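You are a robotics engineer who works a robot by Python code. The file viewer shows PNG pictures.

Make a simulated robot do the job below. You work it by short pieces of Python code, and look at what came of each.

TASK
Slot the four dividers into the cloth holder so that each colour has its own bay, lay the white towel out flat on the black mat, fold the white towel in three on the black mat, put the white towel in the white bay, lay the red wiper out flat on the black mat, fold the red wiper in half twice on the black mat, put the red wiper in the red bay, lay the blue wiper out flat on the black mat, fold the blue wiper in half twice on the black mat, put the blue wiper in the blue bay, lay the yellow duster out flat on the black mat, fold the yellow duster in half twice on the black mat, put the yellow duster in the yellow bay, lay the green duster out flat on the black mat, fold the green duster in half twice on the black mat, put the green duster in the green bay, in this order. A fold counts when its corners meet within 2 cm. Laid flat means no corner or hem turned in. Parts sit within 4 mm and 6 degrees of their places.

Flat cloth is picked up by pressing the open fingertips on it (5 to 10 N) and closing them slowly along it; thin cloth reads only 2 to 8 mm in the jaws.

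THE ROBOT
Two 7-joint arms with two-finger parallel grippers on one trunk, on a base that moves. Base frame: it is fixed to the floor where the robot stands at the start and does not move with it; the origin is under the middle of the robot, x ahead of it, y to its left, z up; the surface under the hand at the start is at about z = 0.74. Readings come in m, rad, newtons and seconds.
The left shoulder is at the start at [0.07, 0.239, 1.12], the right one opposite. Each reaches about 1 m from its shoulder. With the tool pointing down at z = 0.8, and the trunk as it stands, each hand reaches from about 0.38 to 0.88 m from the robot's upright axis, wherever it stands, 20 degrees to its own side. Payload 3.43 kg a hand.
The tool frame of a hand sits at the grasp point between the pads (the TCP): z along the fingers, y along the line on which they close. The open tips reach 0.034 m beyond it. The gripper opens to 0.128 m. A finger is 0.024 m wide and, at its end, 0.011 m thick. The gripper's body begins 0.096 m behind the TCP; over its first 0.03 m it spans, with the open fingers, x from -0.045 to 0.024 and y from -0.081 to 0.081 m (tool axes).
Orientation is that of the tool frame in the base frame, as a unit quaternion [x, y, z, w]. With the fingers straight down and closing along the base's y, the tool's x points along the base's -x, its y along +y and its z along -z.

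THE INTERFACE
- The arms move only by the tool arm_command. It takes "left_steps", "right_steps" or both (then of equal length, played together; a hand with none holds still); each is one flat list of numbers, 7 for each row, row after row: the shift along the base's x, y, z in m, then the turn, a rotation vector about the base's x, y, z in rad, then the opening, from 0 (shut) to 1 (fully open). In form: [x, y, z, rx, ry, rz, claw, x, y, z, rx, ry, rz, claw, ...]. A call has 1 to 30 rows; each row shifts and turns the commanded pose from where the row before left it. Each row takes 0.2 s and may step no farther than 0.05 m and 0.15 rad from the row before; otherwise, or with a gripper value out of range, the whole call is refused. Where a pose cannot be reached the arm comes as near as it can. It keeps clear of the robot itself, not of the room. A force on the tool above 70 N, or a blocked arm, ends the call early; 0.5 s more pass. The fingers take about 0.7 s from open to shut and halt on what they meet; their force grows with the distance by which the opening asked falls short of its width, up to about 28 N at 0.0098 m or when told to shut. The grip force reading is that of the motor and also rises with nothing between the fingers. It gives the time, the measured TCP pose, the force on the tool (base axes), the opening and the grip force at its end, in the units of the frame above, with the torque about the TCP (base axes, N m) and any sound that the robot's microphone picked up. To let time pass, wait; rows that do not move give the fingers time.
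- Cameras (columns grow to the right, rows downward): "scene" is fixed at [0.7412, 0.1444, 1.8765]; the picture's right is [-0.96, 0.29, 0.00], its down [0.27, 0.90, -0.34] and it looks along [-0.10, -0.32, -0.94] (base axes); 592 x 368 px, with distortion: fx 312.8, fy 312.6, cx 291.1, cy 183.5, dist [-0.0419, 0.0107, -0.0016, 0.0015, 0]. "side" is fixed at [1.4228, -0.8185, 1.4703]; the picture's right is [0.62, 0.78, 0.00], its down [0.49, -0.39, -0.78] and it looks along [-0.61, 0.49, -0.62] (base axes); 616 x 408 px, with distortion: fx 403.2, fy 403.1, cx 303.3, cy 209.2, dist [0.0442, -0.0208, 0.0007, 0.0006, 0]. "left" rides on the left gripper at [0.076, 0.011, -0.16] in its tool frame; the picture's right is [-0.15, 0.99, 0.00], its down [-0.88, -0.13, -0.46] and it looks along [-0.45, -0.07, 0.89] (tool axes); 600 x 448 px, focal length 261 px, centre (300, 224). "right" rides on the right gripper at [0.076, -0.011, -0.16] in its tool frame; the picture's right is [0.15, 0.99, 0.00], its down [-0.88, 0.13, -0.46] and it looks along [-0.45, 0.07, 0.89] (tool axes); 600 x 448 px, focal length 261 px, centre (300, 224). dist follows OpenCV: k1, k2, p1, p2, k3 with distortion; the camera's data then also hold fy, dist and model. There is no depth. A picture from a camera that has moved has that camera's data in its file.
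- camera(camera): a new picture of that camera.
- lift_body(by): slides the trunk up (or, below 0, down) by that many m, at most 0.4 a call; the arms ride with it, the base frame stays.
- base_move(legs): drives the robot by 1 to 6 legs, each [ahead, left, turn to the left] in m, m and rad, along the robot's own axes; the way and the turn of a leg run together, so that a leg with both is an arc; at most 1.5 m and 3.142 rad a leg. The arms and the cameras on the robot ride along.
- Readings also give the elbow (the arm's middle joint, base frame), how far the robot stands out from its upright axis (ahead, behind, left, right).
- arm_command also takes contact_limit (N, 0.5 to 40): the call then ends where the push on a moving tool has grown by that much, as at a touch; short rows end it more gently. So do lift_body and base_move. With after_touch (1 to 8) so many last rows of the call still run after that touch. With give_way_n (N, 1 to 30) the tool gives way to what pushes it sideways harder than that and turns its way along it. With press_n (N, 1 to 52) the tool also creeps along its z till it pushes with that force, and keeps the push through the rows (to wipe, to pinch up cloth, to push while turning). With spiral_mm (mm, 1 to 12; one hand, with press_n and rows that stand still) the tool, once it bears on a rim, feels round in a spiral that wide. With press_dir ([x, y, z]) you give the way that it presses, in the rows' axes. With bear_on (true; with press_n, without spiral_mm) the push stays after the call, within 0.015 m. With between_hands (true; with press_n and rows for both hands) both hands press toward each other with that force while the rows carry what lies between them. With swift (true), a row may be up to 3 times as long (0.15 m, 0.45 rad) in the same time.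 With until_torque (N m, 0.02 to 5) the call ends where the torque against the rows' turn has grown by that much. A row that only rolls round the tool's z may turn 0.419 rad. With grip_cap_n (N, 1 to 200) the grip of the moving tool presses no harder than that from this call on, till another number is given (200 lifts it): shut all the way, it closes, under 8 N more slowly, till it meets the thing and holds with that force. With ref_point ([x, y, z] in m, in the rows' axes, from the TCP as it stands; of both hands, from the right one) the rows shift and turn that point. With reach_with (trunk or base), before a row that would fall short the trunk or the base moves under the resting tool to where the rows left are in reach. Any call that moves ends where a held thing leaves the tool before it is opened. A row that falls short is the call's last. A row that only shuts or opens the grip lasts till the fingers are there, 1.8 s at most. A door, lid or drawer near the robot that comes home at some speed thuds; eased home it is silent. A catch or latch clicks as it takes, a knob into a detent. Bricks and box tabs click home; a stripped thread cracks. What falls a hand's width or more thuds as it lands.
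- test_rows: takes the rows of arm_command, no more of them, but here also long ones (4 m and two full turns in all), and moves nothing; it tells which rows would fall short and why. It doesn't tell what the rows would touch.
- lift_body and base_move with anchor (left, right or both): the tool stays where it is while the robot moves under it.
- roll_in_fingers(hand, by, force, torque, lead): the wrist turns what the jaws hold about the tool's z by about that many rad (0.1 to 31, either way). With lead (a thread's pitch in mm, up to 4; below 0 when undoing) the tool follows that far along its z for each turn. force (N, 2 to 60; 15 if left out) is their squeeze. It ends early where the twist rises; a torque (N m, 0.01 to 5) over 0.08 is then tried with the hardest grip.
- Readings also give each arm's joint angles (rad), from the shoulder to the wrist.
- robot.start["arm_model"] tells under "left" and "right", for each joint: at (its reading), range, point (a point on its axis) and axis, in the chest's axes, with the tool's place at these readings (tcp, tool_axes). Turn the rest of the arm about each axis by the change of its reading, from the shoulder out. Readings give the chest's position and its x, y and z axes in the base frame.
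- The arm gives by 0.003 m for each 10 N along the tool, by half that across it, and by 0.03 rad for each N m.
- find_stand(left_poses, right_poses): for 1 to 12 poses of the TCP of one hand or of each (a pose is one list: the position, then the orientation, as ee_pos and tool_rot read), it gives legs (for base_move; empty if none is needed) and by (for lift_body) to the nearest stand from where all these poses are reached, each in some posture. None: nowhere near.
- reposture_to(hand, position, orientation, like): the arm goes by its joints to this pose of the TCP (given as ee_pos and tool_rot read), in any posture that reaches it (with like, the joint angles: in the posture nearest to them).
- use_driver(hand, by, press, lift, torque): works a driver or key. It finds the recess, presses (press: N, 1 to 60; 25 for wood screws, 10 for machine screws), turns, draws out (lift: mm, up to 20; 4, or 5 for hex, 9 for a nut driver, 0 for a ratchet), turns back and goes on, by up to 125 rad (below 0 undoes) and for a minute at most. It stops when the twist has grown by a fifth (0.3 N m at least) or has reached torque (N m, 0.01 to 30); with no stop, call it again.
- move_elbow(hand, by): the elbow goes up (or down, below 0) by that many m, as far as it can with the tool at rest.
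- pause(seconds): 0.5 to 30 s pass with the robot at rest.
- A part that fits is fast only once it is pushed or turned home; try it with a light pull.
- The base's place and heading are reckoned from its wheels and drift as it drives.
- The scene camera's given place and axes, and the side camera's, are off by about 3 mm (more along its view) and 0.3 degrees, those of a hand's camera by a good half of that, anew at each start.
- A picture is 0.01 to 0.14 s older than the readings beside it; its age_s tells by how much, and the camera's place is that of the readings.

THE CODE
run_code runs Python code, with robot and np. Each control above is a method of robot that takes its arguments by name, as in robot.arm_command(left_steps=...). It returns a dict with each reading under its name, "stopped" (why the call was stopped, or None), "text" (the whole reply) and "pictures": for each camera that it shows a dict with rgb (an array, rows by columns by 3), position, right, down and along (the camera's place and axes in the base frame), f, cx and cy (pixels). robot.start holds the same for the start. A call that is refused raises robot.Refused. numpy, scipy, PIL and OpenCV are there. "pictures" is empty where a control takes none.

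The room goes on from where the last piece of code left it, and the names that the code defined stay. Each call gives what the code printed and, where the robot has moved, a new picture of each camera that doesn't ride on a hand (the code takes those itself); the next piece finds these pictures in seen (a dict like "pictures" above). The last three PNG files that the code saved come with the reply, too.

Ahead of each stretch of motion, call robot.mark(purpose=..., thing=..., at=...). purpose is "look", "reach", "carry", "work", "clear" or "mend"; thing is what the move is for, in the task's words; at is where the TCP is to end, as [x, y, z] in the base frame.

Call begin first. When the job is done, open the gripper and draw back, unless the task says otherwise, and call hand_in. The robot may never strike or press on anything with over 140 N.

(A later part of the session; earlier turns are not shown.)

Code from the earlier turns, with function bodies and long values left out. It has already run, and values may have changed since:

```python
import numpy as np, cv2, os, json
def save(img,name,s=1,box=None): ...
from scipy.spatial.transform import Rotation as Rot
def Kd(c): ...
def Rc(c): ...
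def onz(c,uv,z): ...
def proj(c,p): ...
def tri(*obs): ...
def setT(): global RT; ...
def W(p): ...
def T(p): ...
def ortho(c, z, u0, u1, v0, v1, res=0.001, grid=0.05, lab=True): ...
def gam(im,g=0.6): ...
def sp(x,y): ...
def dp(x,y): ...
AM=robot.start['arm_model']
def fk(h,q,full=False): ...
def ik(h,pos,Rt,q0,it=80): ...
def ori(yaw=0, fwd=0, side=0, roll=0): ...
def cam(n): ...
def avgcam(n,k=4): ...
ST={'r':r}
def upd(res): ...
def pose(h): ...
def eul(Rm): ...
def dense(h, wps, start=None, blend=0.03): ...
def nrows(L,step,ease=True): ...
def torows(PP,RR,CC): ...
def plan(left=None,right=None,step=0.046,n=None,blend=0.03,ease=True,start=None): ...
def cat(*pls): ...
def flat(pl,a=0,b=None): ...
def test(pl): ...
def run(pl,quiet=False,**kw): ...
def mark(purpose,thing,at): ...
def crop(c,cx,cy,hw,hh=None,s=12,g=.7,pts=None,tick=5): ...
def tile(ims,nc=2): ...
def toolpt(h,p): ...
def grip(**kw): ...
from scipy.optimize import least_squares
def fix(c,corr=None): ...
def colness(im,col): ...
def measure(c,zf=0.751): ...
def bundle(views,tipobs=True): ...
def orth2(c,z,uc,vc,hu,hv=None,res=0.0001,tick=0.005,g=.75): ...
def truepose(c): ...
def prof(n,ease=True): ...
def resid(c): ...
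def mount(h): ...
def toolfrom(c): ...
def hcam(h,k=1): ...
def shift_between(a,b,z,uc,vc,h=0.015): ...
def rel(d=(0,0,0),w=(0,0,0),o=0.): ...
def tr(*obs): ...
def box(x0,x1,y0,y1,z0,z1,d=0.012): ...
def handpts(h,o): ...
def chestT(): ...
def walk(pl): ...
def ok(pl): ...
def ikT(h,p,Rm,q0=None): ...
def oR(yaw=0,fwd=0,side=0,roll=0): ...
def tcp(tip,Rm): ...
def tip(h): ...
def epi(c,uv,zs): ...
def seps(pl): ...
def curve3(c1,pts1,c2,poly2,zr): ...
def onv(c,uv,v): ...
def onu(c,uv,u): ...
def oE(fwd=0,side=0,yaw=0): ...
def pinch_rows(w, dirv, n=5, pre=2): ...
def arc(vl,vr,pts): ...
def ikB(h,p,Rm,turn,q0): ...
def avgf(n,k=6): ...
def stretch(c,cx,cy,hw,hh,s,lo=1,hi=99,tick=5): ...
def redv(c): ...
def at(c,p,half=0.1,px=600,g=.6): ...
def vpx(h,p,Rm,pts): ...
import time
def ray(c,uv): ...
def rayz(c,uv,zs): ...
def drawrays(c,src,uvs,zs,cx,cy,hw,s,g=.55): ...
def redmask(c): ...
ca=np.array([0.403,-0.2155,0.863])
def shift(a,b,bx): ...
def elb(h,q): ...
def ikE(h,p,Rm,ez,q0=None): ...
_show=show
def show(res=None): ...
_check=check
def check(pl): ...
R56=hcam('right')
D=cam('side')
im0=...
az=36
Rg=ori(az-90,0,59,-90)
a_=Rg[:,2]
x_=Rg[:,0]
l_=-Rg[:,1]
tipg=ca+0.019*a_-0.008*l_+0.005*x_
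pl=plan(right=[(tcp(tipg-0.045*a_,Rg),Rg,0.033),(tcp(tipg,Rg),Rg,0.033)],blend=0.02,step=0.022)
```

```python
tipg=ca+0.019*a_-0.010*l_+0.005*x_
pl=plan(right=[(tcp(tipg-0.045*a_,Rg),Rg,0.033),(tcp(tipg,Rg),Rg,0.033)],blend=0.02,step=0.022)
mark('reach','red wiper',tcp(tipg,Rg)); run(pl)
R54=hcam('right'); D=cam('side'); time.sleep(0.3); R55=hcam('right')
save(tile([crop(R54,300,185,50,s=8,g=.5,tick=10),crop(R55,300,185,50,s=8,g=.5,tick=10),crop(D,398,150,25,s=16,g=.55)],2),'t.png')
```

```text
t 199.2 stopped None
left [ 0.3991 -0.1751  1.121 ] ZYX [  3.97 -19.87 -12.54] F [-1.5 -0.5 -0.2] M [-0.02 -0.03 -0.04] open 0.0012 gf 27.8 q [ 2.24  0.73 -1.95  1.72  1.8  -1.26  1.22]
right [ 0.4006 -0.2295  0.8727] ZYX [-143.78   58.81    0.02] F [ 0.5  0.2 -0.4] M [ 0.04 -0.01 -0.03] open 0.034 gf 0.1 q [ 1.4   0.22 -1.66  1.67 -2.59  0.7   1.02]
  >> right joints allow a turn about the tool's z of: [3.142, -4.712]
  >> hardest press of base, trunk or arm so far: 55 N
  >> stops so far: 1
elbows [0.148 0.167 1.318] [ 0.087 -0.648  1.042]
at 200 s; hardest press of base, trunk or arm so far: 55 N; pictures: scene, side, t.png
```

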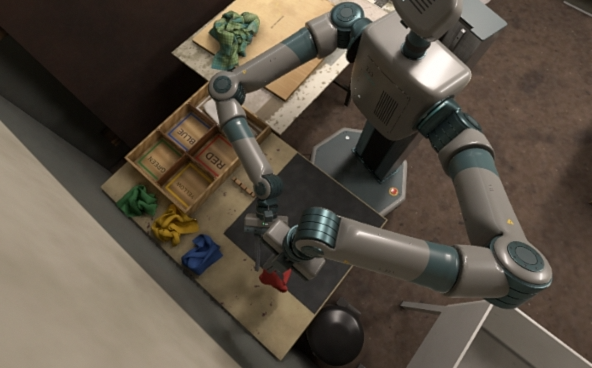

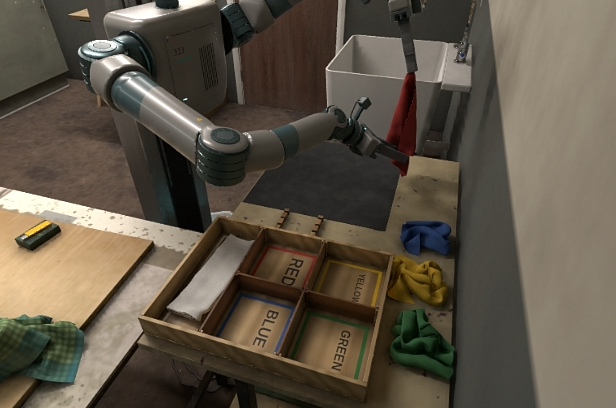

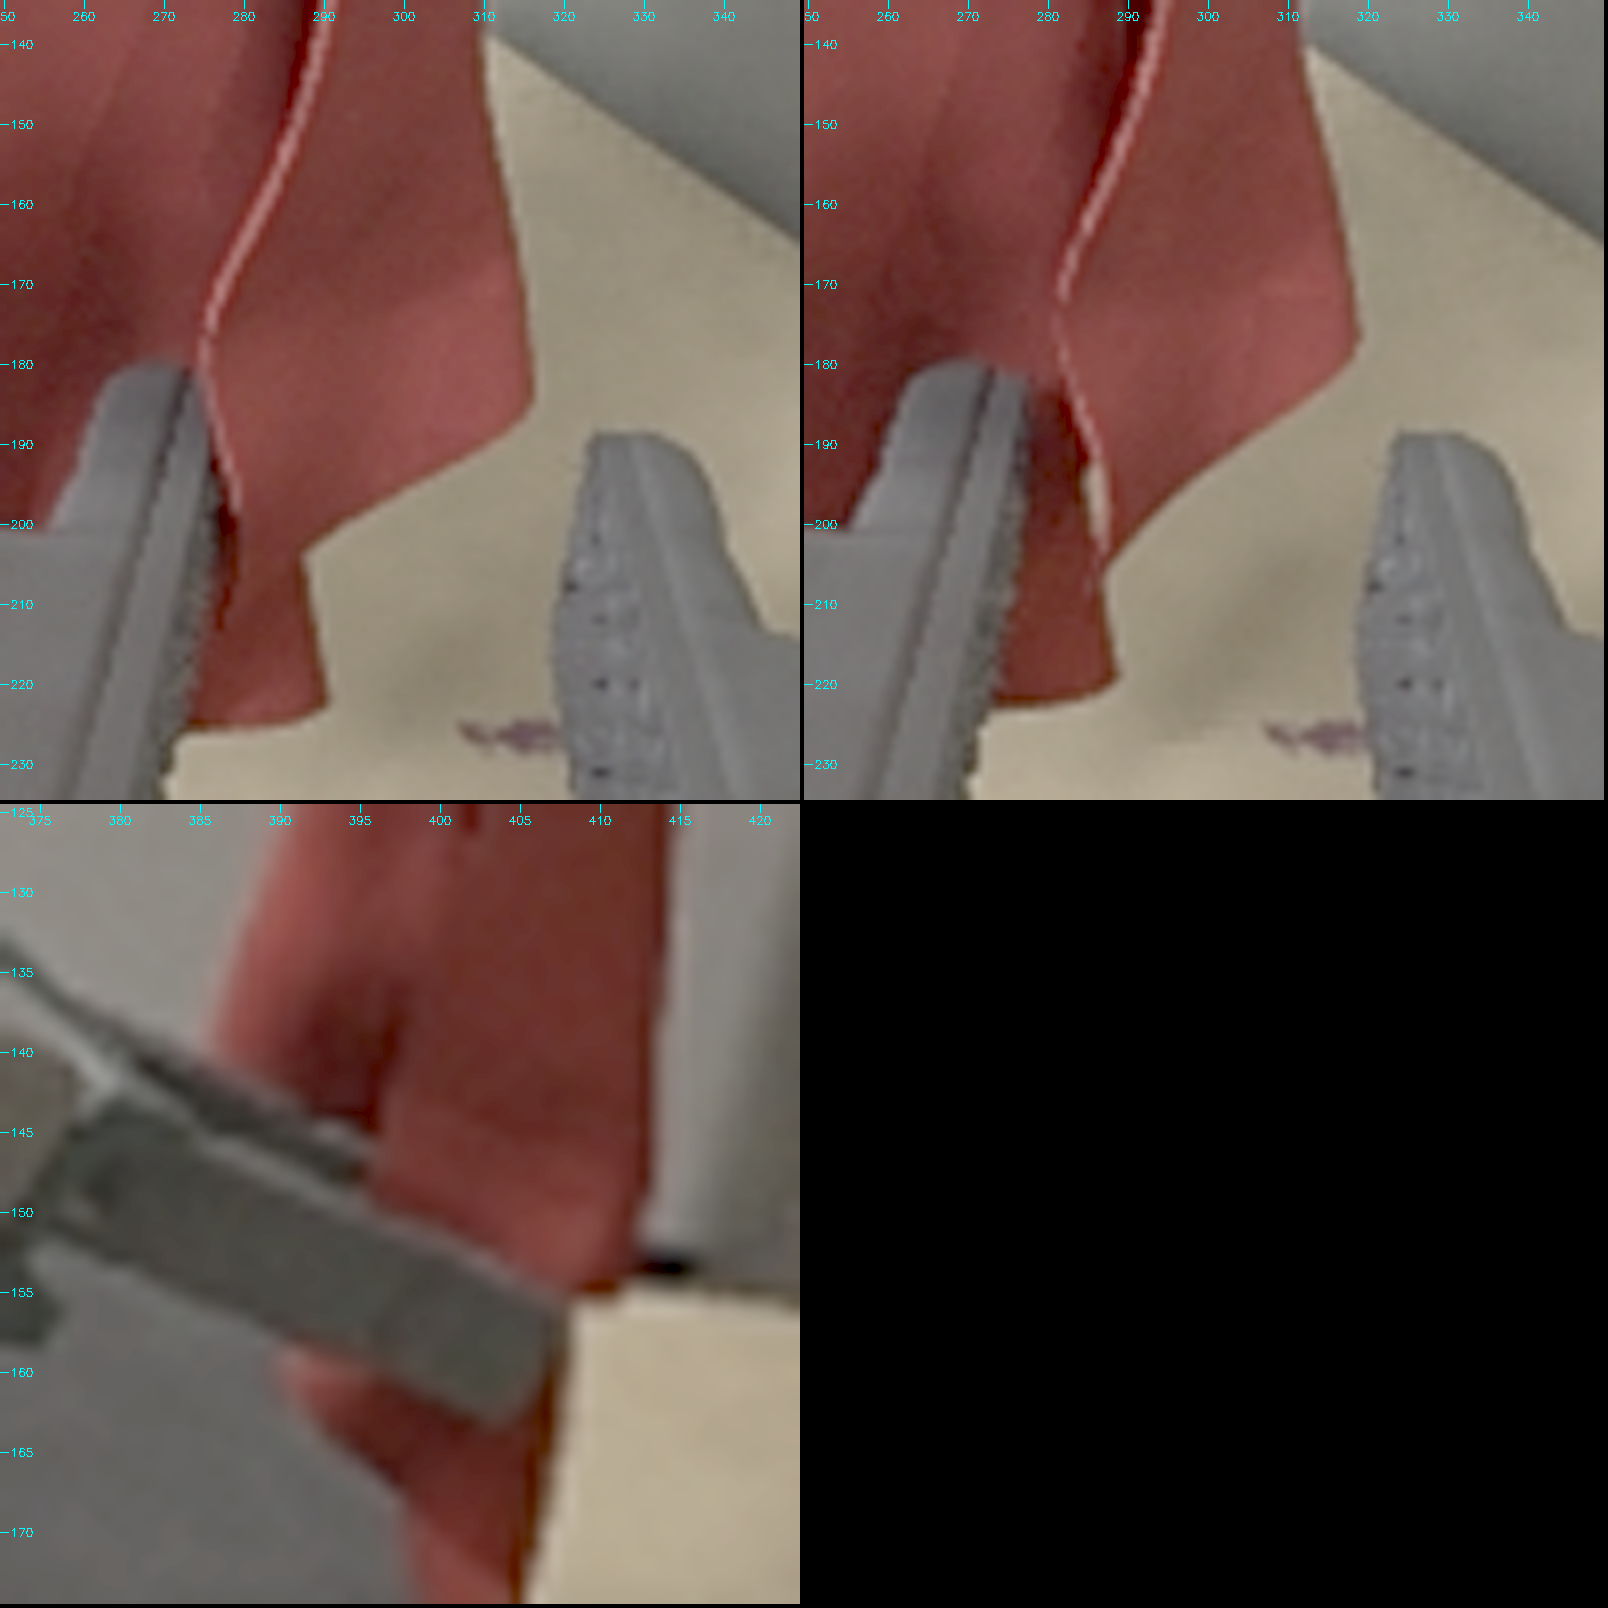

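```python
d_=0.004*x_+0.003*a_+0.007*l_
rows=[rel(d_*0.5,o=0.024),rel(d_*0.3,o=0.014),rel(d_*0.2,o=0.005),rel(o=0),rel(o=0)]
run({'right':rows})
R57=hcam('right'); D=cam('side')
save(tile([crop(R57,300,175,50,s=8,g=.5,tick=10),crop(D,398,150,25,s=16,g=.55)],2),'t.png')
```

```text
t 202.7 stopped None
left [ 0.3993 -0.175   1.1209] ZYX [  3.86 -19.88 -12.53] F [ 0.6  0.5 -0.9] M [-0.01  0.01 -0.05] open 0.0012 gf 27.8 q [ 2.24  0.73 -1.95  1.72  1.8  -1.26  1.22]
right [ 0.4001 -0.2202  0.8753] ZYX [-143.71   58.59    0.09] F [-0.2  0.2 -0.4] M [ 0.03  0.03 -0.03] open 0.0017 gf 27.9 q [ 1.4   0.2  -1.66  1.66 -2.58  0.71  1.02]
  >> right joints allow a turn about the tool's z of: [3.142, -4.712]
  >> hardest press of base, trunk or arm so far: 55 N
  >> stops so far: 1
elbows [0.148 0.167 1.318] [ 0.087 -0.641  1.04 ]
at 203 s; hardest press of base, trunk or arm so far: 55 N; pictures: scene, side, t.png
```

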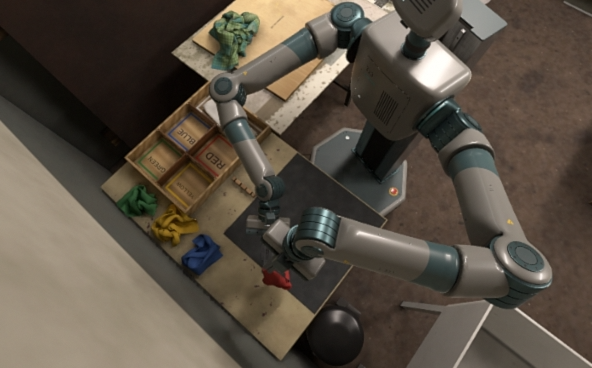

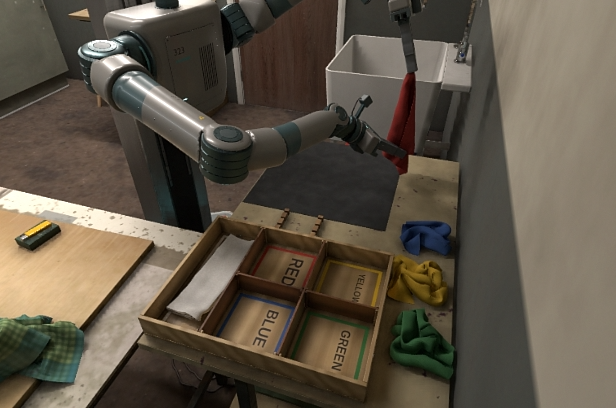

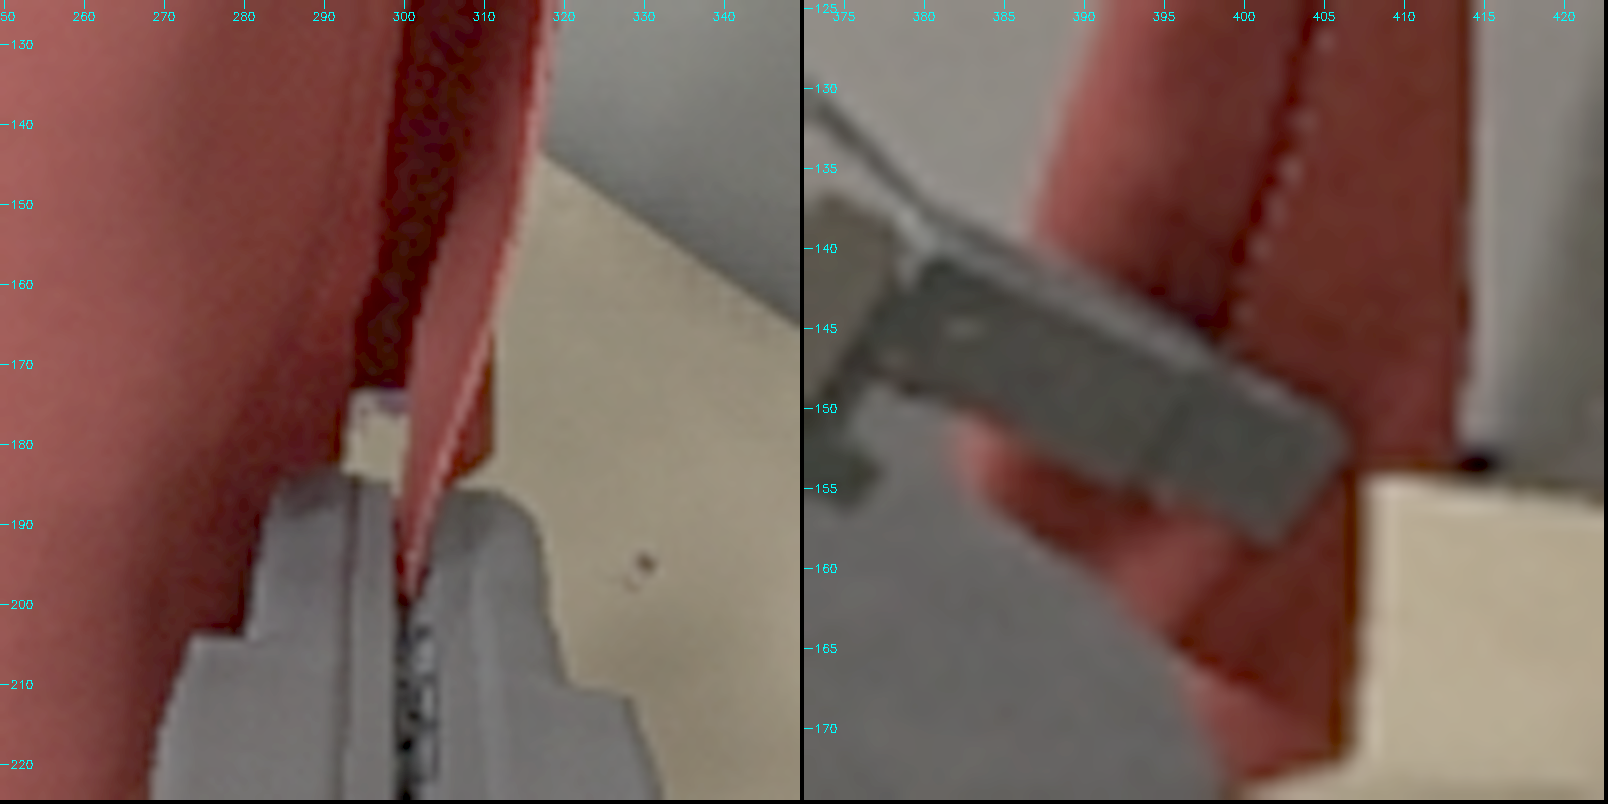

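```python
Rl=ori(0,22,-24,-90); Rr=ori(0,22,-2,-90)
pl_=tcp((0.385,-0.115,1.04),Rl); pr_=tcp((0.385,-0.322,1.03),Rr)
pl=plan(left=[(pl_,Rl,0)],right=[(pr_,Rr,0)],n=15)
print(seps(pl))
if ok(pl):
    mark('work','red wiper',pr_); run(pl); time.sleep(0.5)
    L34=hcam('left'); R58=hcam('right'); S=cam('scene'); D=cam('side')
    save(tile([at(S,(0.39,-0.22,0.95),0.16,900),at(D,(0.39,-0.22,0.92),0.2,900)],2),'t.png')
    save(R58['rgb'],'r.png',2); save(L34['rgb'],'l.png',2)
```

```text
[0.233 0.227 0.215 0.202 0.191 0.181 0.174 0.168 0.166 0.166 0.169 0.174 0.183 0.193 0.203 0.207]
hands apart (0.046, 9) max u {'left': 0.434, 'right': 0.437} body z {'left': 1.108, 'right': 0.887} finger z {'left': 1.03, 'right': 0.847}
 | left elbow z>=1.23 margin (0.59, 4) q [ 2.11  1.06 -1.87  1.92  1.74 -1.1  -0.54] | right elbow z>=1.04 margin (0.29, 5) q [ 2.09  0.05 -1.91  1.4  -1.35  1.21 -0.52]
rows 15 | every row is in reach
t 207.1 stopped None
left [ 0.3729 -0.1019  1.0696] ZYX [-99.55 -22.43  23.85] F [0.8 0.8 0.2] M [-0.01  0.03  0.04] open 0.0012 gf 27.7 q [ 2.12  1.07 -1.86  1.93  1.75 -1.12 -0.53]
right [ 0.3731 -0.3201  1.0619] ZYX [-90.8   -1.52  21.99] F [ 0.4 -0.4 -0.7] M [ 0.03  0.04 -0.03] open 0.0017 gf 28.0 q [ 2.08  0.06 -1.88  1.41 -1.37  1.23 -0.51]
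  >> left joints allow a turn about the tool's z of: [2.443, -3.491]
  >> right joints allow a turn about the tool's z of: [3.84, -2.443]
  >> hardest press of base, trunk or arm so far: 55 N
  >> stops so far: 1
elbows [0.104 0.277 1.229] [ 0.064 -0.576  1.325]
at 208 s; hardest press of base, trunk or arm so far: 55 N; pictures: scene, side, t.png, r.png, l.png
```

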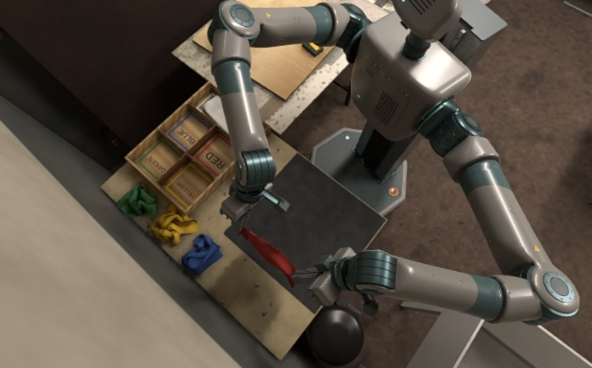

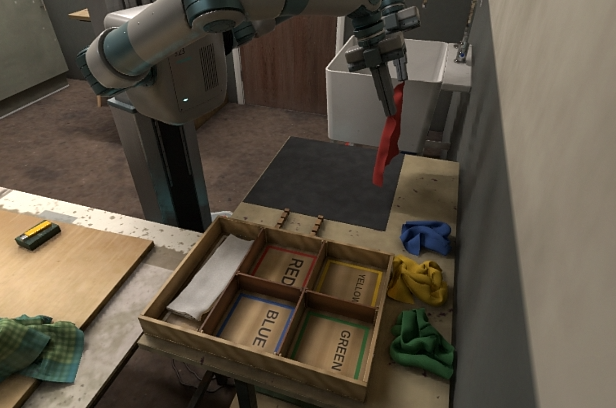

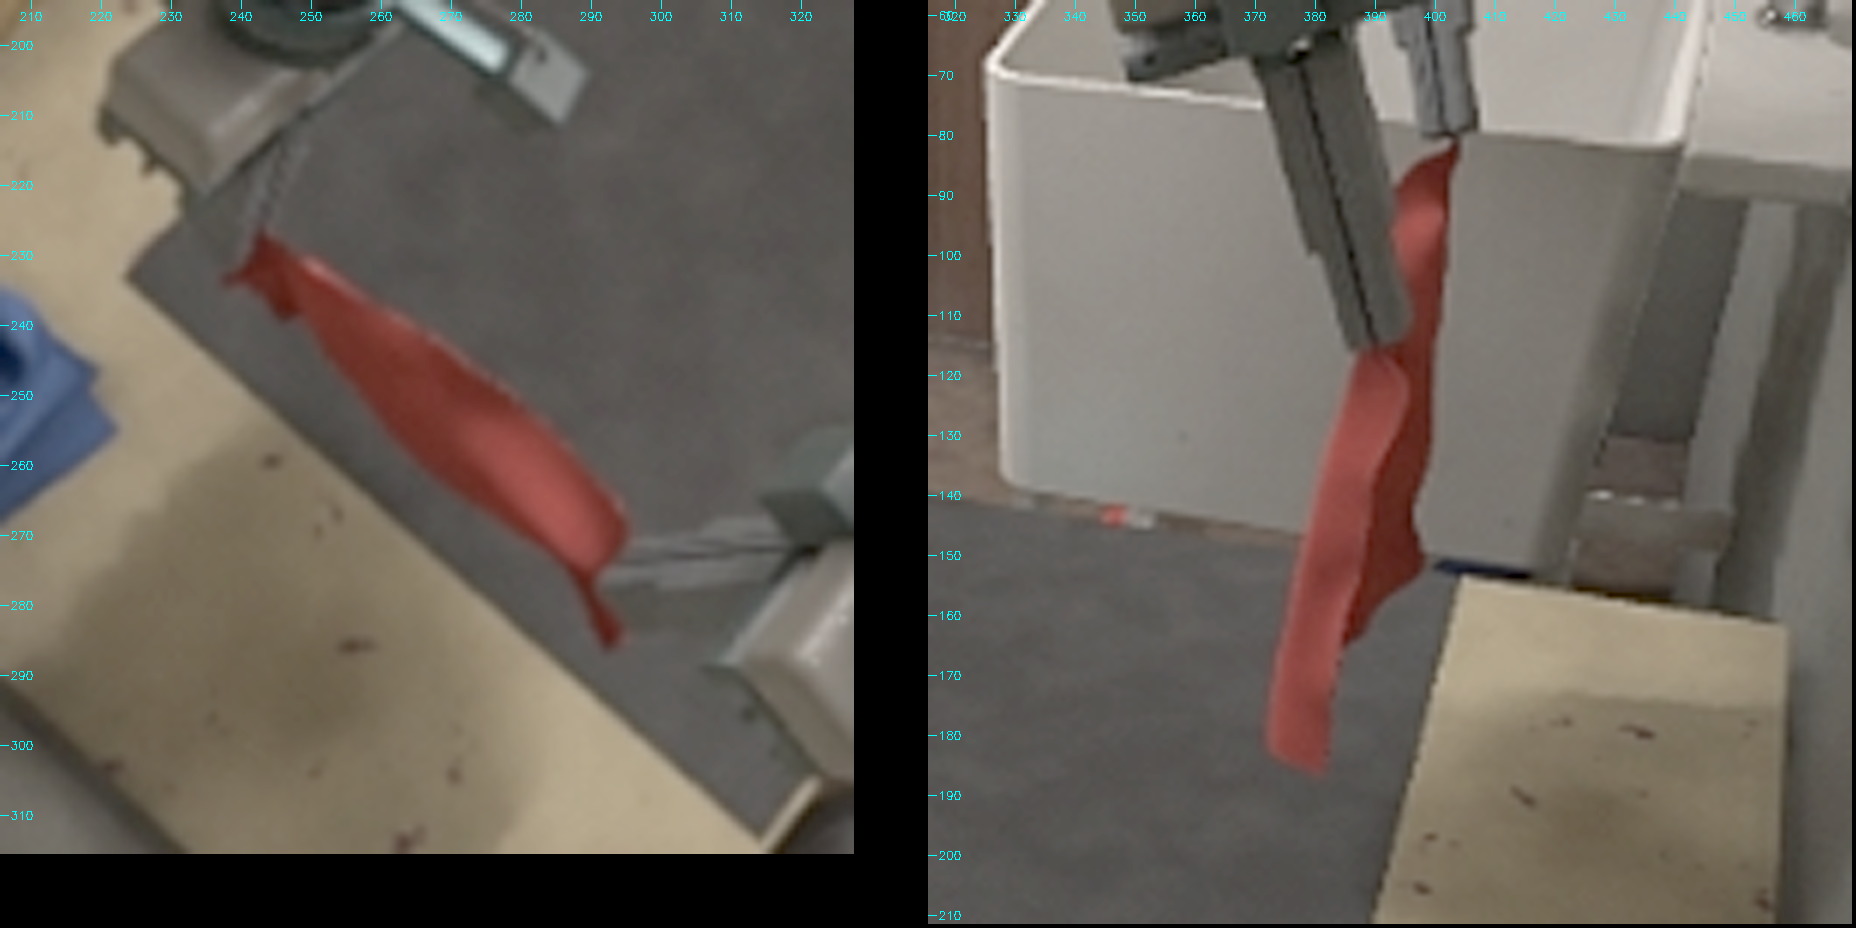

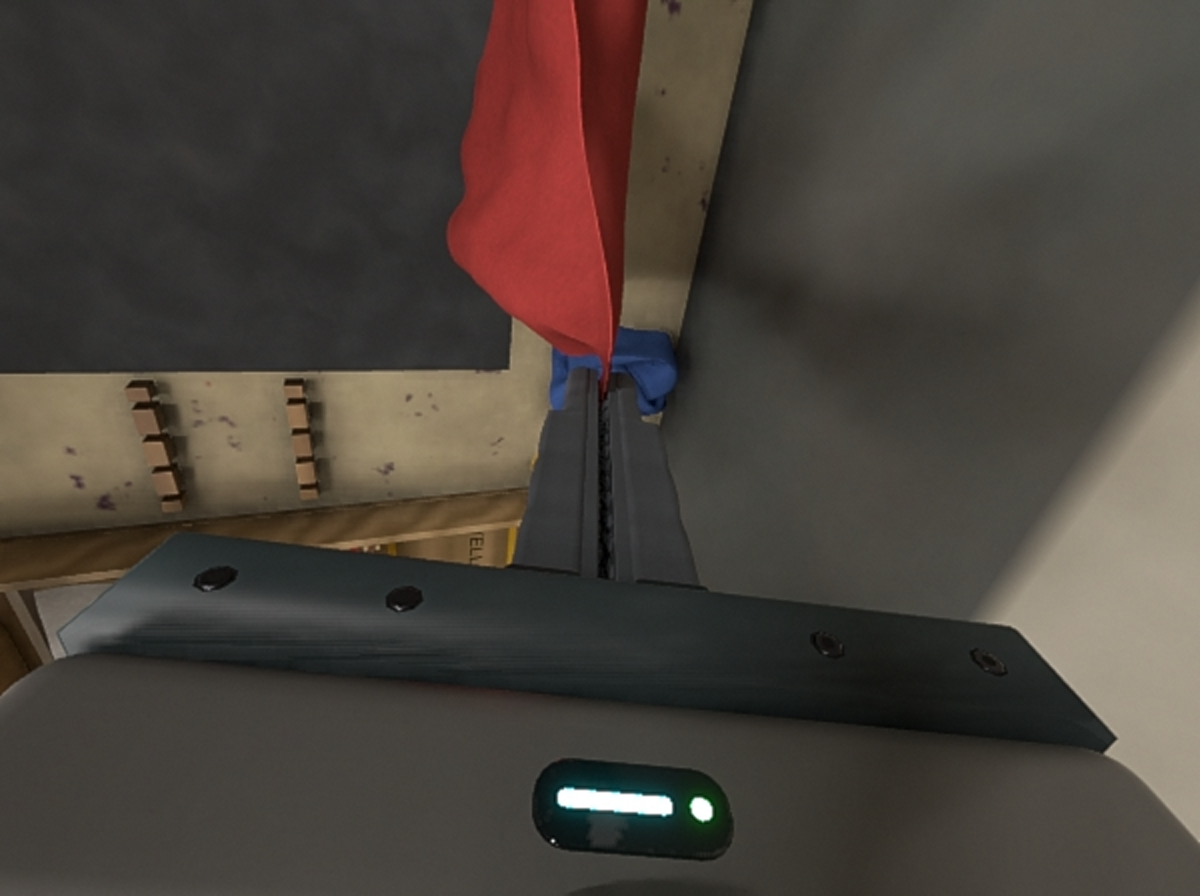

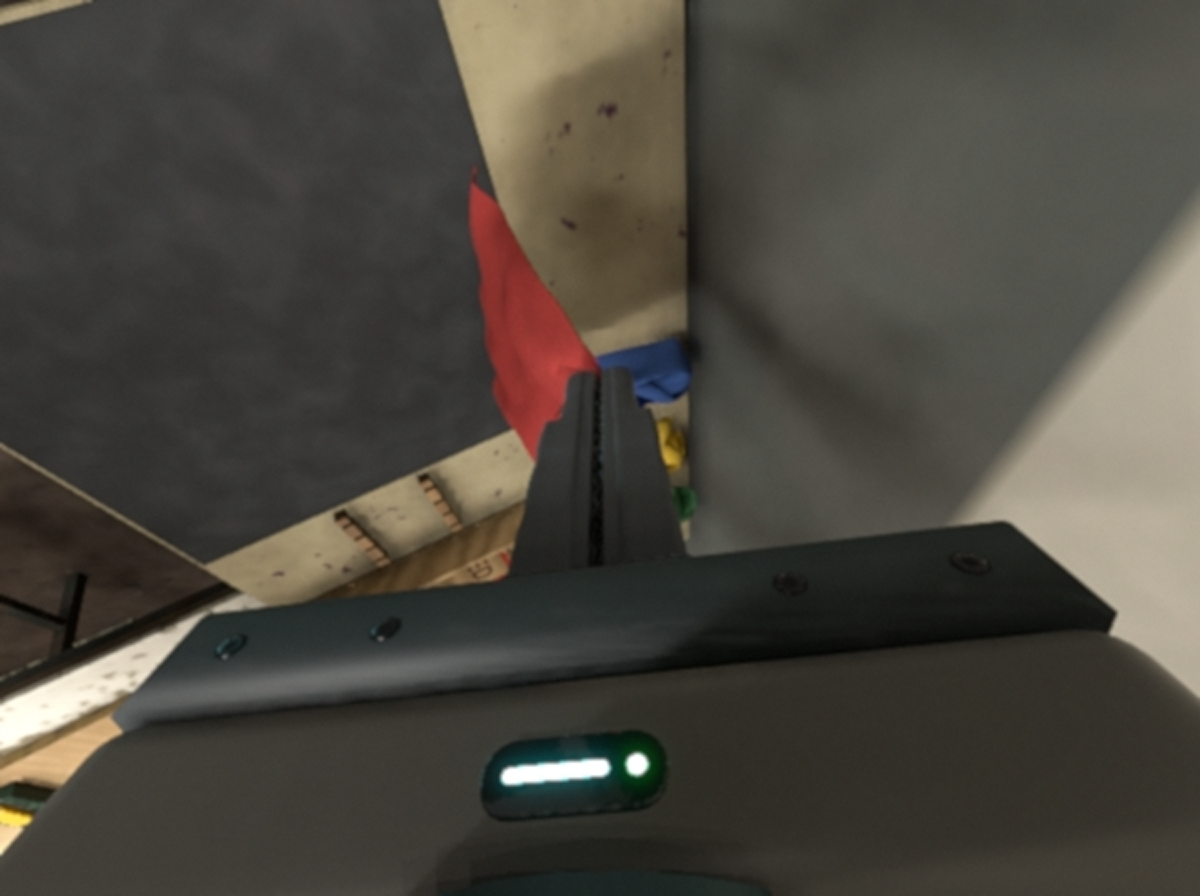

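```python
def ikZ(h,tp,Rm,dz,q0=None):
    return ikT(h,tcp(tp,Rm)-np.array([0,0,dz]),Rm,q0)
for dz in (0,0.06,0.1):
    print('dz',dz)
    for h,tp,Rm in [('left',(0.16,-0.145,0.755),oE(30,-20)),('left',(0.16,-0.145,0.755),oE(35,0)),('right',(0.16,-0.375,0.755),oE(35,0)),('right',(0.40,-0.375,0.747),oE(-4,0)),('right',(0.40,-0.375,0.747),oE(0,0)),('right',(0.213,-0.72,0.755),oR(0,0,20)),('right',(0.375,-0.59,0.755),oR(0,0,-10))]:
        print(' ',h,tp,ikZ(h,tp,Rm,dz))
```

```text
dz 0
  left (0.16, -0.145, 0.755) (array([ 1.79,  0.83, -2.55,  2.49,  0.26, -0.95,  0.76]), 0.053)
  left (0.16, -0.145, 0.755) (array([ 1.83,  0.23, -2.55,  2.49,  0.7 , -1.4 ,  1.19]), 0.0457)
  right (0.16, -0.375, 0.755) (array([ 1.76,  0.17, -2.29,  2.38, -2.54,  1.31,  0.69]), 0.0001)
  right (0.4, -0.375, 0.747) (array([ 1.56, -0.09, -1.99,  0.75, -1.23,  1.34, -1.03]), 0.0)
  right (0.4, -0.375, 0.747) (array([ 1.59, -0.04, -2.  ,  0.91, -1.28,  1.25, -0.93]), 0.0001)
  right (0.213, -0.72, 0.755) (array([ 1.71,  0.87, -2.11,  1.43, -1.03,  1.09,  0.07]), 0.0)
  right (0.375, -0.59, 0.755) (array([ 1.71,  0.23, -2.21,  1.1 , -1.3 ,  1.2 ,  0.54]), 0.0001)
dz 0.06
  left (0.16, -0.145, 0.755) (array([ 1.58,  0.79, -2.55,  2.49,  0.03, -1.13,  0.86]), 0.0196)
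  left (0.16, -0.145, 0.755) (array([ 1.55,  0.4 , -2.46,  2.49,  0.47, -1.63,  1.06]), 0.0138)
  right (0.16, -0.375, 0.755) (array([ 1.62,  0.16, -2.35,  2.3 , -2.67,  1.32,  0.69]), 0.0)
  right (0.4, -0.375, 0.747) (array([ 1.46, -0.13, -2.01,  0.65, -1.25,  1.29, -1.08]), 0.0002)
  right (0.4, -0.375, 0.747) (array([ 1.5 , -0.07, -2.02,  0.82, -1.31,  1.2 , -0.97]), 0.0)
  right (0.213, -0.72, 0.755) (array([ 1.59,  0.84, -2.11,  1.37, -1.03,  1.02,  0.02]), 0.0001)
  right (0.375, -0.59, 0.755) (array([ 1.61,  0.21, -2.22,  1.03, -1.34,  1.14,  0.53]), 0.0)
dz 0.1
  left (0.16, -0.145, 0.755) (array([ 1.19,  0.95, -2.14,  2.47,  0.05, -1.2 ,  0.55]), 0.0)
  left (0.16, -0.145, 0.755) (array([ 1.29,  0.56, -2.26,  2.45,  0.32, -1.74,  0.82]), 0.0001)
  right (0.16, -0.375, 0.755) (array([ 1.54,  0.15, -2.38,  2.23, -2.74,  1.32,  0.69]), 0.0)
  right (0.4, -0.375, 0.747) (array([ 1.39, -0.18, -2.02,  0.52, -1.27,  1.27, -1.15]), 0.0001)
  right (0.4, -0.375, 0.747) (array([ 1.43, -0.1 , -2.03,  0.73, -1.32,  1.16, -1.01]), 0.0001)
  right (0.213, -0.72, 0.755) (array([ 1.52,  0.82, -2.11,  1.31, -1.03,  0.97, -0.02]), 0.0001)
  right (0.375, -0.59, 0.755) (array([ 1.54,  0.18, -2.22,  0.97, -1.36,  1.1 ,  0.52]), 0.0)
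at 208 s; hardest press of base, trunk or arm so far: 55 N; pictures: none, as the robot has not moved
```

```python
def ikS(h,tp,Rm,dth=0,d=(0,0,0),q0=None):
    c,Rc_=chestT(); b=T([*ST['r']['robot x, y, heading'][:2],0]); Rz=Rot.from_euler('z',dth,degrees=True).as_matrix()
    c=b+Rz@(c-b)+np.array(d); Rc_=Rz@Rc_
    q,e_=ik(h,(tcp(tp,Rm)-c)@Rc_,Rc_.T@Rm,q0 if q0 is not None else ST['r'][h+'_joint angles'])
    return np.round(q,2),round(float(e_),4),np.round(c+Rc_@fk(h,q,True)[2][3],2)
print(ST['r']['stands out'],T([*ST['r']['robot x, y, heading'][:2],0]))
tests=[('left',(0.15,-0.12,0.755),oE(30,-20)),('left',(0.15,-0.12,0.755),oE(35,0)),('right',(0.15,-0.35,0.755),oE(35,0)),('right',(0.40,-0.35,0.747),oE(-4,0)),('left',(0.40,-0.12,0.747),oE(-4,0)),
 ('right',(0.213,-0.88,0.755),oR(0,0,20)),('right',(0.375,-0.59,0.755),oR(0,0,-10)),('right',(0.375,-0.88,0.755),oR(0,10,20)),('right',(0.31,-0.815,0.755),oE(20)),('right',(0.55,-0.75,0.77),oE(35)),('left',(0.52,-0.45,0.77),oE(30,-15)),('left',(0.52,-0.56,0.77),oE(30,-25))]
for dth,d in [(14.5,(0,0,0)),(14.5,(0,0,0.06)),(20,(0,0,0.04))]:
    print(dth,d)
    for h,tp,Rm in tests: print(' ',h,tp,*ikS(h,tp,Rm,dth,d))
```

```text
[0.711, 0.299, 0.681, 0.309] [-0.3117 -0.2356  0.    ]
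14.5 (0, 0, 0)
  left (0.15, -0.12, 0.755) [ 1.68  0.68 -2.31  2.49  0.37 -1.02  0.57] 0.0142 [0.11 0.26 1.13]
  left (0.15, -0.12, 0.755) [ 1.71  0.28 -2.31  2.49  0.63 -1.5   0.87] 0.0127 [0.18 0.1  1.15]
  right (0.15, -0.35, 0.755) [ 1.77  0.24 -2.39  2.49 -2.53  1.43  0.93] 0.0153 [ 0.18 -0.55  1.18]
  right (0.4, -0.35, 0.747) [ 1.64  0.27 -2.04  1.15 -1.25  1.24 -0.78] 0.0 [ 0.18 -0.56  1.13]
  left (0.4, -0.12, 0.747) [ 1.63  0.27 -2.02  1.15  1.86 -1.26 -0.76] 0.0001 [0.18 0.09 1.13]
  right (0.213, -0.88, 0.755) [ 1.8   1.25 -2.29  1.11 -0.9   1.27 -0.36] 0.0 [-0.08 -0.87  1.13]
  right (0.375, -0.59, 0.755) [ 1.81  0.6  -2.31  1.4  -1.38  1.13  0.7 ] 0.0001 [ 0.12 -0.69  1.19]
  right (0.375, -0.88, 0.755) [ 1.42  0.79 -2.    0.2  -0.68  1.45 -0.72] 0.0023 [ 0.08 -0.75  1.06]
  right (0.31, -0.815, 0.755) [ 1.91  1.24 -2.34  1.59 -1.59  0.79 -1.21] 0.0001 [-0.08 -0.87  1.15]
  right (0.55, -0.75, 0.77) [ 1.6   0.79 -2.1   0.98 -1.37  0.57 -1.38] 0.0002 [ 0.08 -0.75  1.11]
  left (0.52, -0.45, 0.77) [ 1.48 -0.3  -1.92  0.6   1.49 -0.8  -0.61] 0.0 [ 0.16 -0.15  1.07]
  left (0.52, -0.56, 0.77) [ 1.32 -0.38 -1.44  0.46  1.15 -0.76 -0.76] 0.0382 [ 0.13 -0.18  1.02]
14.5 (0, 0, 0.06)
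  left (0.15, -0.12, 0.755) [ 1.33  0.78 -2.07  2.44  0.29 -1.12  0.37] 0.0 [0.07 0.29 1.08]
  left (0.15, -0.12, 0.755) [ 1.41  0.41 -2.19  2.44  0.44 -1.65  0.66] 0.0 [0.15 0.15 1.09]
  right (0.15, -0.35, 0.755) [ 1.61  0.26 -2.44  2.45 -2.7   1.5   0.93] 0.0001 [ 0.18 -0.56  1.17]
  right (0.4, -0.35, 0.747) [ 1.55  0.24 -2.07  1.08 -1.28  1.17 -0.8 ] 0.0001 [ 0.18 -0.55  1.16]
  left (0.4, -0.12, 0.747) [ 1.54  0.24 -2.03  1.08  1.83 -1.19 -0.79] 0.0 [0.18 0.08 1.15]
  right (0.213, -0.88, 0.755) [ 1.63  1.2  -2.28  1.03 -0.81  1.17 -0.45] 0.0 [-0.06 -0.86  1.17]
  right (0.375, -0.59, 0.755) [ 1.71  0.57 -2.32  1.35 -1.42  1.06  0.71] 0.0 [ 0.13 -0.68  1.21]
  right (0.375, -0.88, 0.755) [ 1.35  0.82 -2.07  0.3  -0.56  1.31 -0.73] 0.0147 [ 0.06 -0.76  1.1 ]
  right (0.31, -0.815, 0.755) [ 1.8   1.18 -2.39  1.53 -1.59  0.63 -1.19] 0.0002 [-0.06 -0.86  1.2 ]
  right (0.55, -0.75, 0.77) [ 1.49  0.75 -2.08  0.88 -1.31  0.49 -1.44] 0.0001 [ 0.09 -0.74  1.13]
  left (0.52, -0.45, 0.77) [ 1.36 -0.37 -1.91  0.4   1.5  -0.74 -0.73] 0.0001 [ 0.14 -0.17  1.08]
  left (0.52, -0.56, 0.77) [ 1.23 -0.38 -1.44  0.44  1.08 -0.68 -0.77] 0.0488 [ 0.12 -0.18  1.05]
20 (0, 0, 0.04)
  left (0.15, -0.12, 0.755) [ 1.39  0.68 -2.04  2.42  0.39 -1.1   0.32] 0.0 [0.05 0.29 1.08]
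  left (0.15, -0.12, 0.755) [ 1.47  0.33 -2.16  2.41  0.51 -1.6   0.62] 0.0 [0.13 0.16 1.1 ]
  right (0.15, -0.35, 0.755) [ 1.66  0.29 -2.5   2.49 -2.66  1.51  1.02] 0.0139 [ 0.2  -0.53  1.17]
  right (0.4, -0.35, 0.747) [ 1.62  0.4  -2.09  1.23 -1.29  1.15 -0.73] 0.0 [ 0.2  -0.56  1.16]
  left (0.4, -0.12, 0.747) [ 1.54  0.1  -2.    0.95  1.86 -1.25 -0.86] 0.0001 [0.16 0.07 1.13]
  right (0.213, -0.88, 0.755) [ 1.82  1.36 -2.43  1.11 -0.85  1.18 -0.43] 0.0 [-0.07 -0.86  1.16]
  right (0.375, -0.59, 0.755) [ 1.79  0.72 -2.36  1.46 -1.44  1.07  0.76] 0.0 [ 0.14 -0.69  1.21]
  right (0.375, -0.88, 0.755) [ 1.36  0.93 -2.07  0.3  -0.56  1.35 -0.74] 0.0001 [ 0.08 -0.76  1.09]
  right (0.31, -0.815, 0.755) [ 1.95  1.37 -2.46  1.61 -1.65  0.72 -1.2 ] 0.0001 [-0.07 -0.87  1.17]
  right (0.55, -0.75, 0.77) [ 1.59  0.91 -2.21  1.03 -1.36  0.46 -1.34] 0.0001 [ 0.09 -0.75  1.15]
  left (0.52, -0.45, 0.77) [ 1.27 -0.38 -1.45  0.5   1.   -0.87 -0.73] 0.0268 [ 0.12 -0.14  1.05]
  left (0.52, -0.56, 0.77) [ 1.23 -0.38 -1.43  0.54  1.01 -0.71 -0.7 ] 0.0917 [ 0.12 -0.14  1.03]
at 208 s; hardest press of base, trunk or arm so far: 55 N; pictures: none, as the robot has not moved
```

```python
print('sink rim corner',tr((S,(500,298.5)),(D,(326,69))))
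mark('work','red wiper',pose('right')[0])
upd(robot.base_move(legs=[[0,0,0.25]],anchor='both')); show()
if not ST['r']['stopped']:
    upd(robot.lift_body(by=0.07,anchor='both')); show()
print(ST['r']['robot x, y, heading'],np.linalg.norm(tip('left')-tip('right')))
```

```text
sink rim corner (array([0.0198, 0.4092, 0.8578]), [1.39, 1.01])
t 210.7 stopped None
left [ 0.3739 -0.1028  1.0703] ZYX [-99.46 -22.39  23.94] F [ 0.2 -0.  -0.3] M [0.02 0.03 0.03] open 0.0012 gf 28.0 q [ 2.    0.71 -1.79  1.74  1.82 -1.02 -0.63]
right [ 0.373  -0.3203  1.0621] ZYX [-90.52  -1.47  21.94] F [-0.7  0.1 -0.2] M [ 0.03  0.03 -0.01] open 0.0017 gf 27.9 q [ 2.16  0.36 -2.    1.66 -1.41  1.23 -0.35]
  >> hardest press of base, trunk or arm so far: 55 N
  >> stops so far: 1
elbows [0.078 0.263 1.256] [ 0.102 -0.6    1.34 ]
t 212.6 stopped None
left [ 0.3736 -0.1028  1.0692] ZYX [-99.53 -22.57  24.08] F [-0.1  0.3 -0.5] M [-0.04  0.01  0.02] open 0.0012 gf 27.8 q [ 1.92  0.73 -1.84  1.79  1.71 -0.92 -0.59]
right [ 0.3731 -0.3207  1.0618] ZYX [-90.52  -1.47  21.94] F [-0.2  0.2  0.3] M [ 0.01 -0.01 -0.02] open 0.0017 gf 28.7 q [ 2.08  0.36 -2.05  1.72 -1.52  1.15 -0.26]
  >> hardest press of base, trunk or arm so far: 55 N
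  >> stops so far: 1
elbows [0.086 0.264 1.296] [ 0.124 -0.598  1.375]
[0.1941, -0.3751, 0.577] 0.20511190198100407
at 213 s; hardest press of base, trunk or arm so far: 55 N; pictures: scene, side
```

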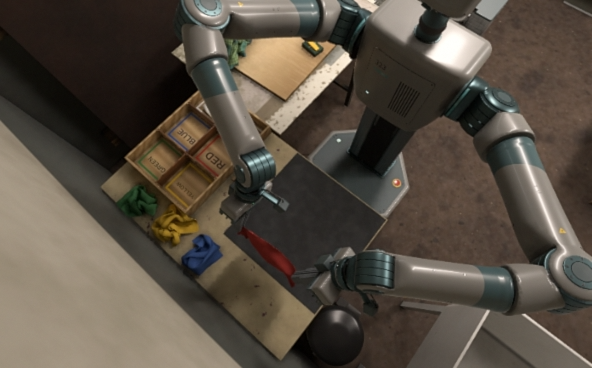

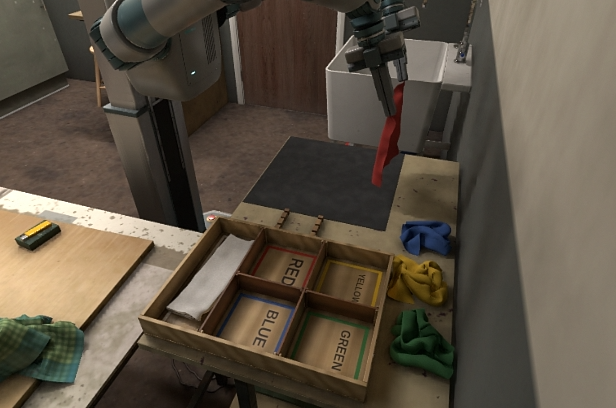

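```python
pl={'left':[rel((0,0.0025,0),o=0)]*7,'right':[rel((0,-0.0025,0),o=0)]*7}
mark('work','red wiper',pose('right')[0]+[0,-0.0175,0]); run(pl,contact_limit=2.0)
print('sep',np.linalg.norm(tip('left')-tip('right')),tip('left'),tip('right'))
time.sleep(0.5)
L34=hcam('left'); R58=hcam('right'); S=cam('scene'); D=cam('side')
save(tile([at(S,(0.39,-0.22,0.95),0.16,900),at(D,(0.39,-0.22,0.92),0.2,900)],2),'t.png')
save(np.hstack([L34['rgb'],R58['rgb']]),'r.png',1.5)
```

```text
t 214.8 stopped stopped in row 7 (left hand): the force on the tool changed by as much as was asked; the commanded pose now lies on the row's line, as far along as the tool got
left [ 0.3729 -0.0914  1.0701] ZYX [-99.55 -22.73  24.05] F [ 0.  -1.1  0.1] M [-0.05  0.03  0.  ] open 0.0012 gf 27.1 q [ 1.91  0.75 -1.84  1.8   1.72 -0.92 -0.61]
right [ 0.3718 -0.3335  1.0613] ZYX [-90.52  -1.47  21.94] F [-0.3  1.3 -0.5] M [0.03 0.03 0.03] open 0.0017 gf 28.4 q [ 2.09  0.39 -2.05  1.74 -1.53  1.15 -0.27]
  >> left joints allow a turn about the tool's z of: [2.269, -4.014]
  >> right joints allow a turn about the tool's z of: [3.316, -2.618]
  >> hardest press of base, trunk or arm so far: 55 N
  >> stops so far: 1
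  >> stopped in row 7 (left hand): the force on the tool changed by as much as was asked; the commanded pose now lies on the row's line, as far along as the tool got
elbows [0.081 0.275 1.29 ] [ 0.12  -0.61   1.374]
sep 0.22928687543026818 [ 0.3846 -0.1055  1.0415] [ 0.3845 -0.3345  1.0298]
at 216 s; hardest press of base, trunk or arm so far: 55 N; pictures: scene, side, t.png, r.png
```

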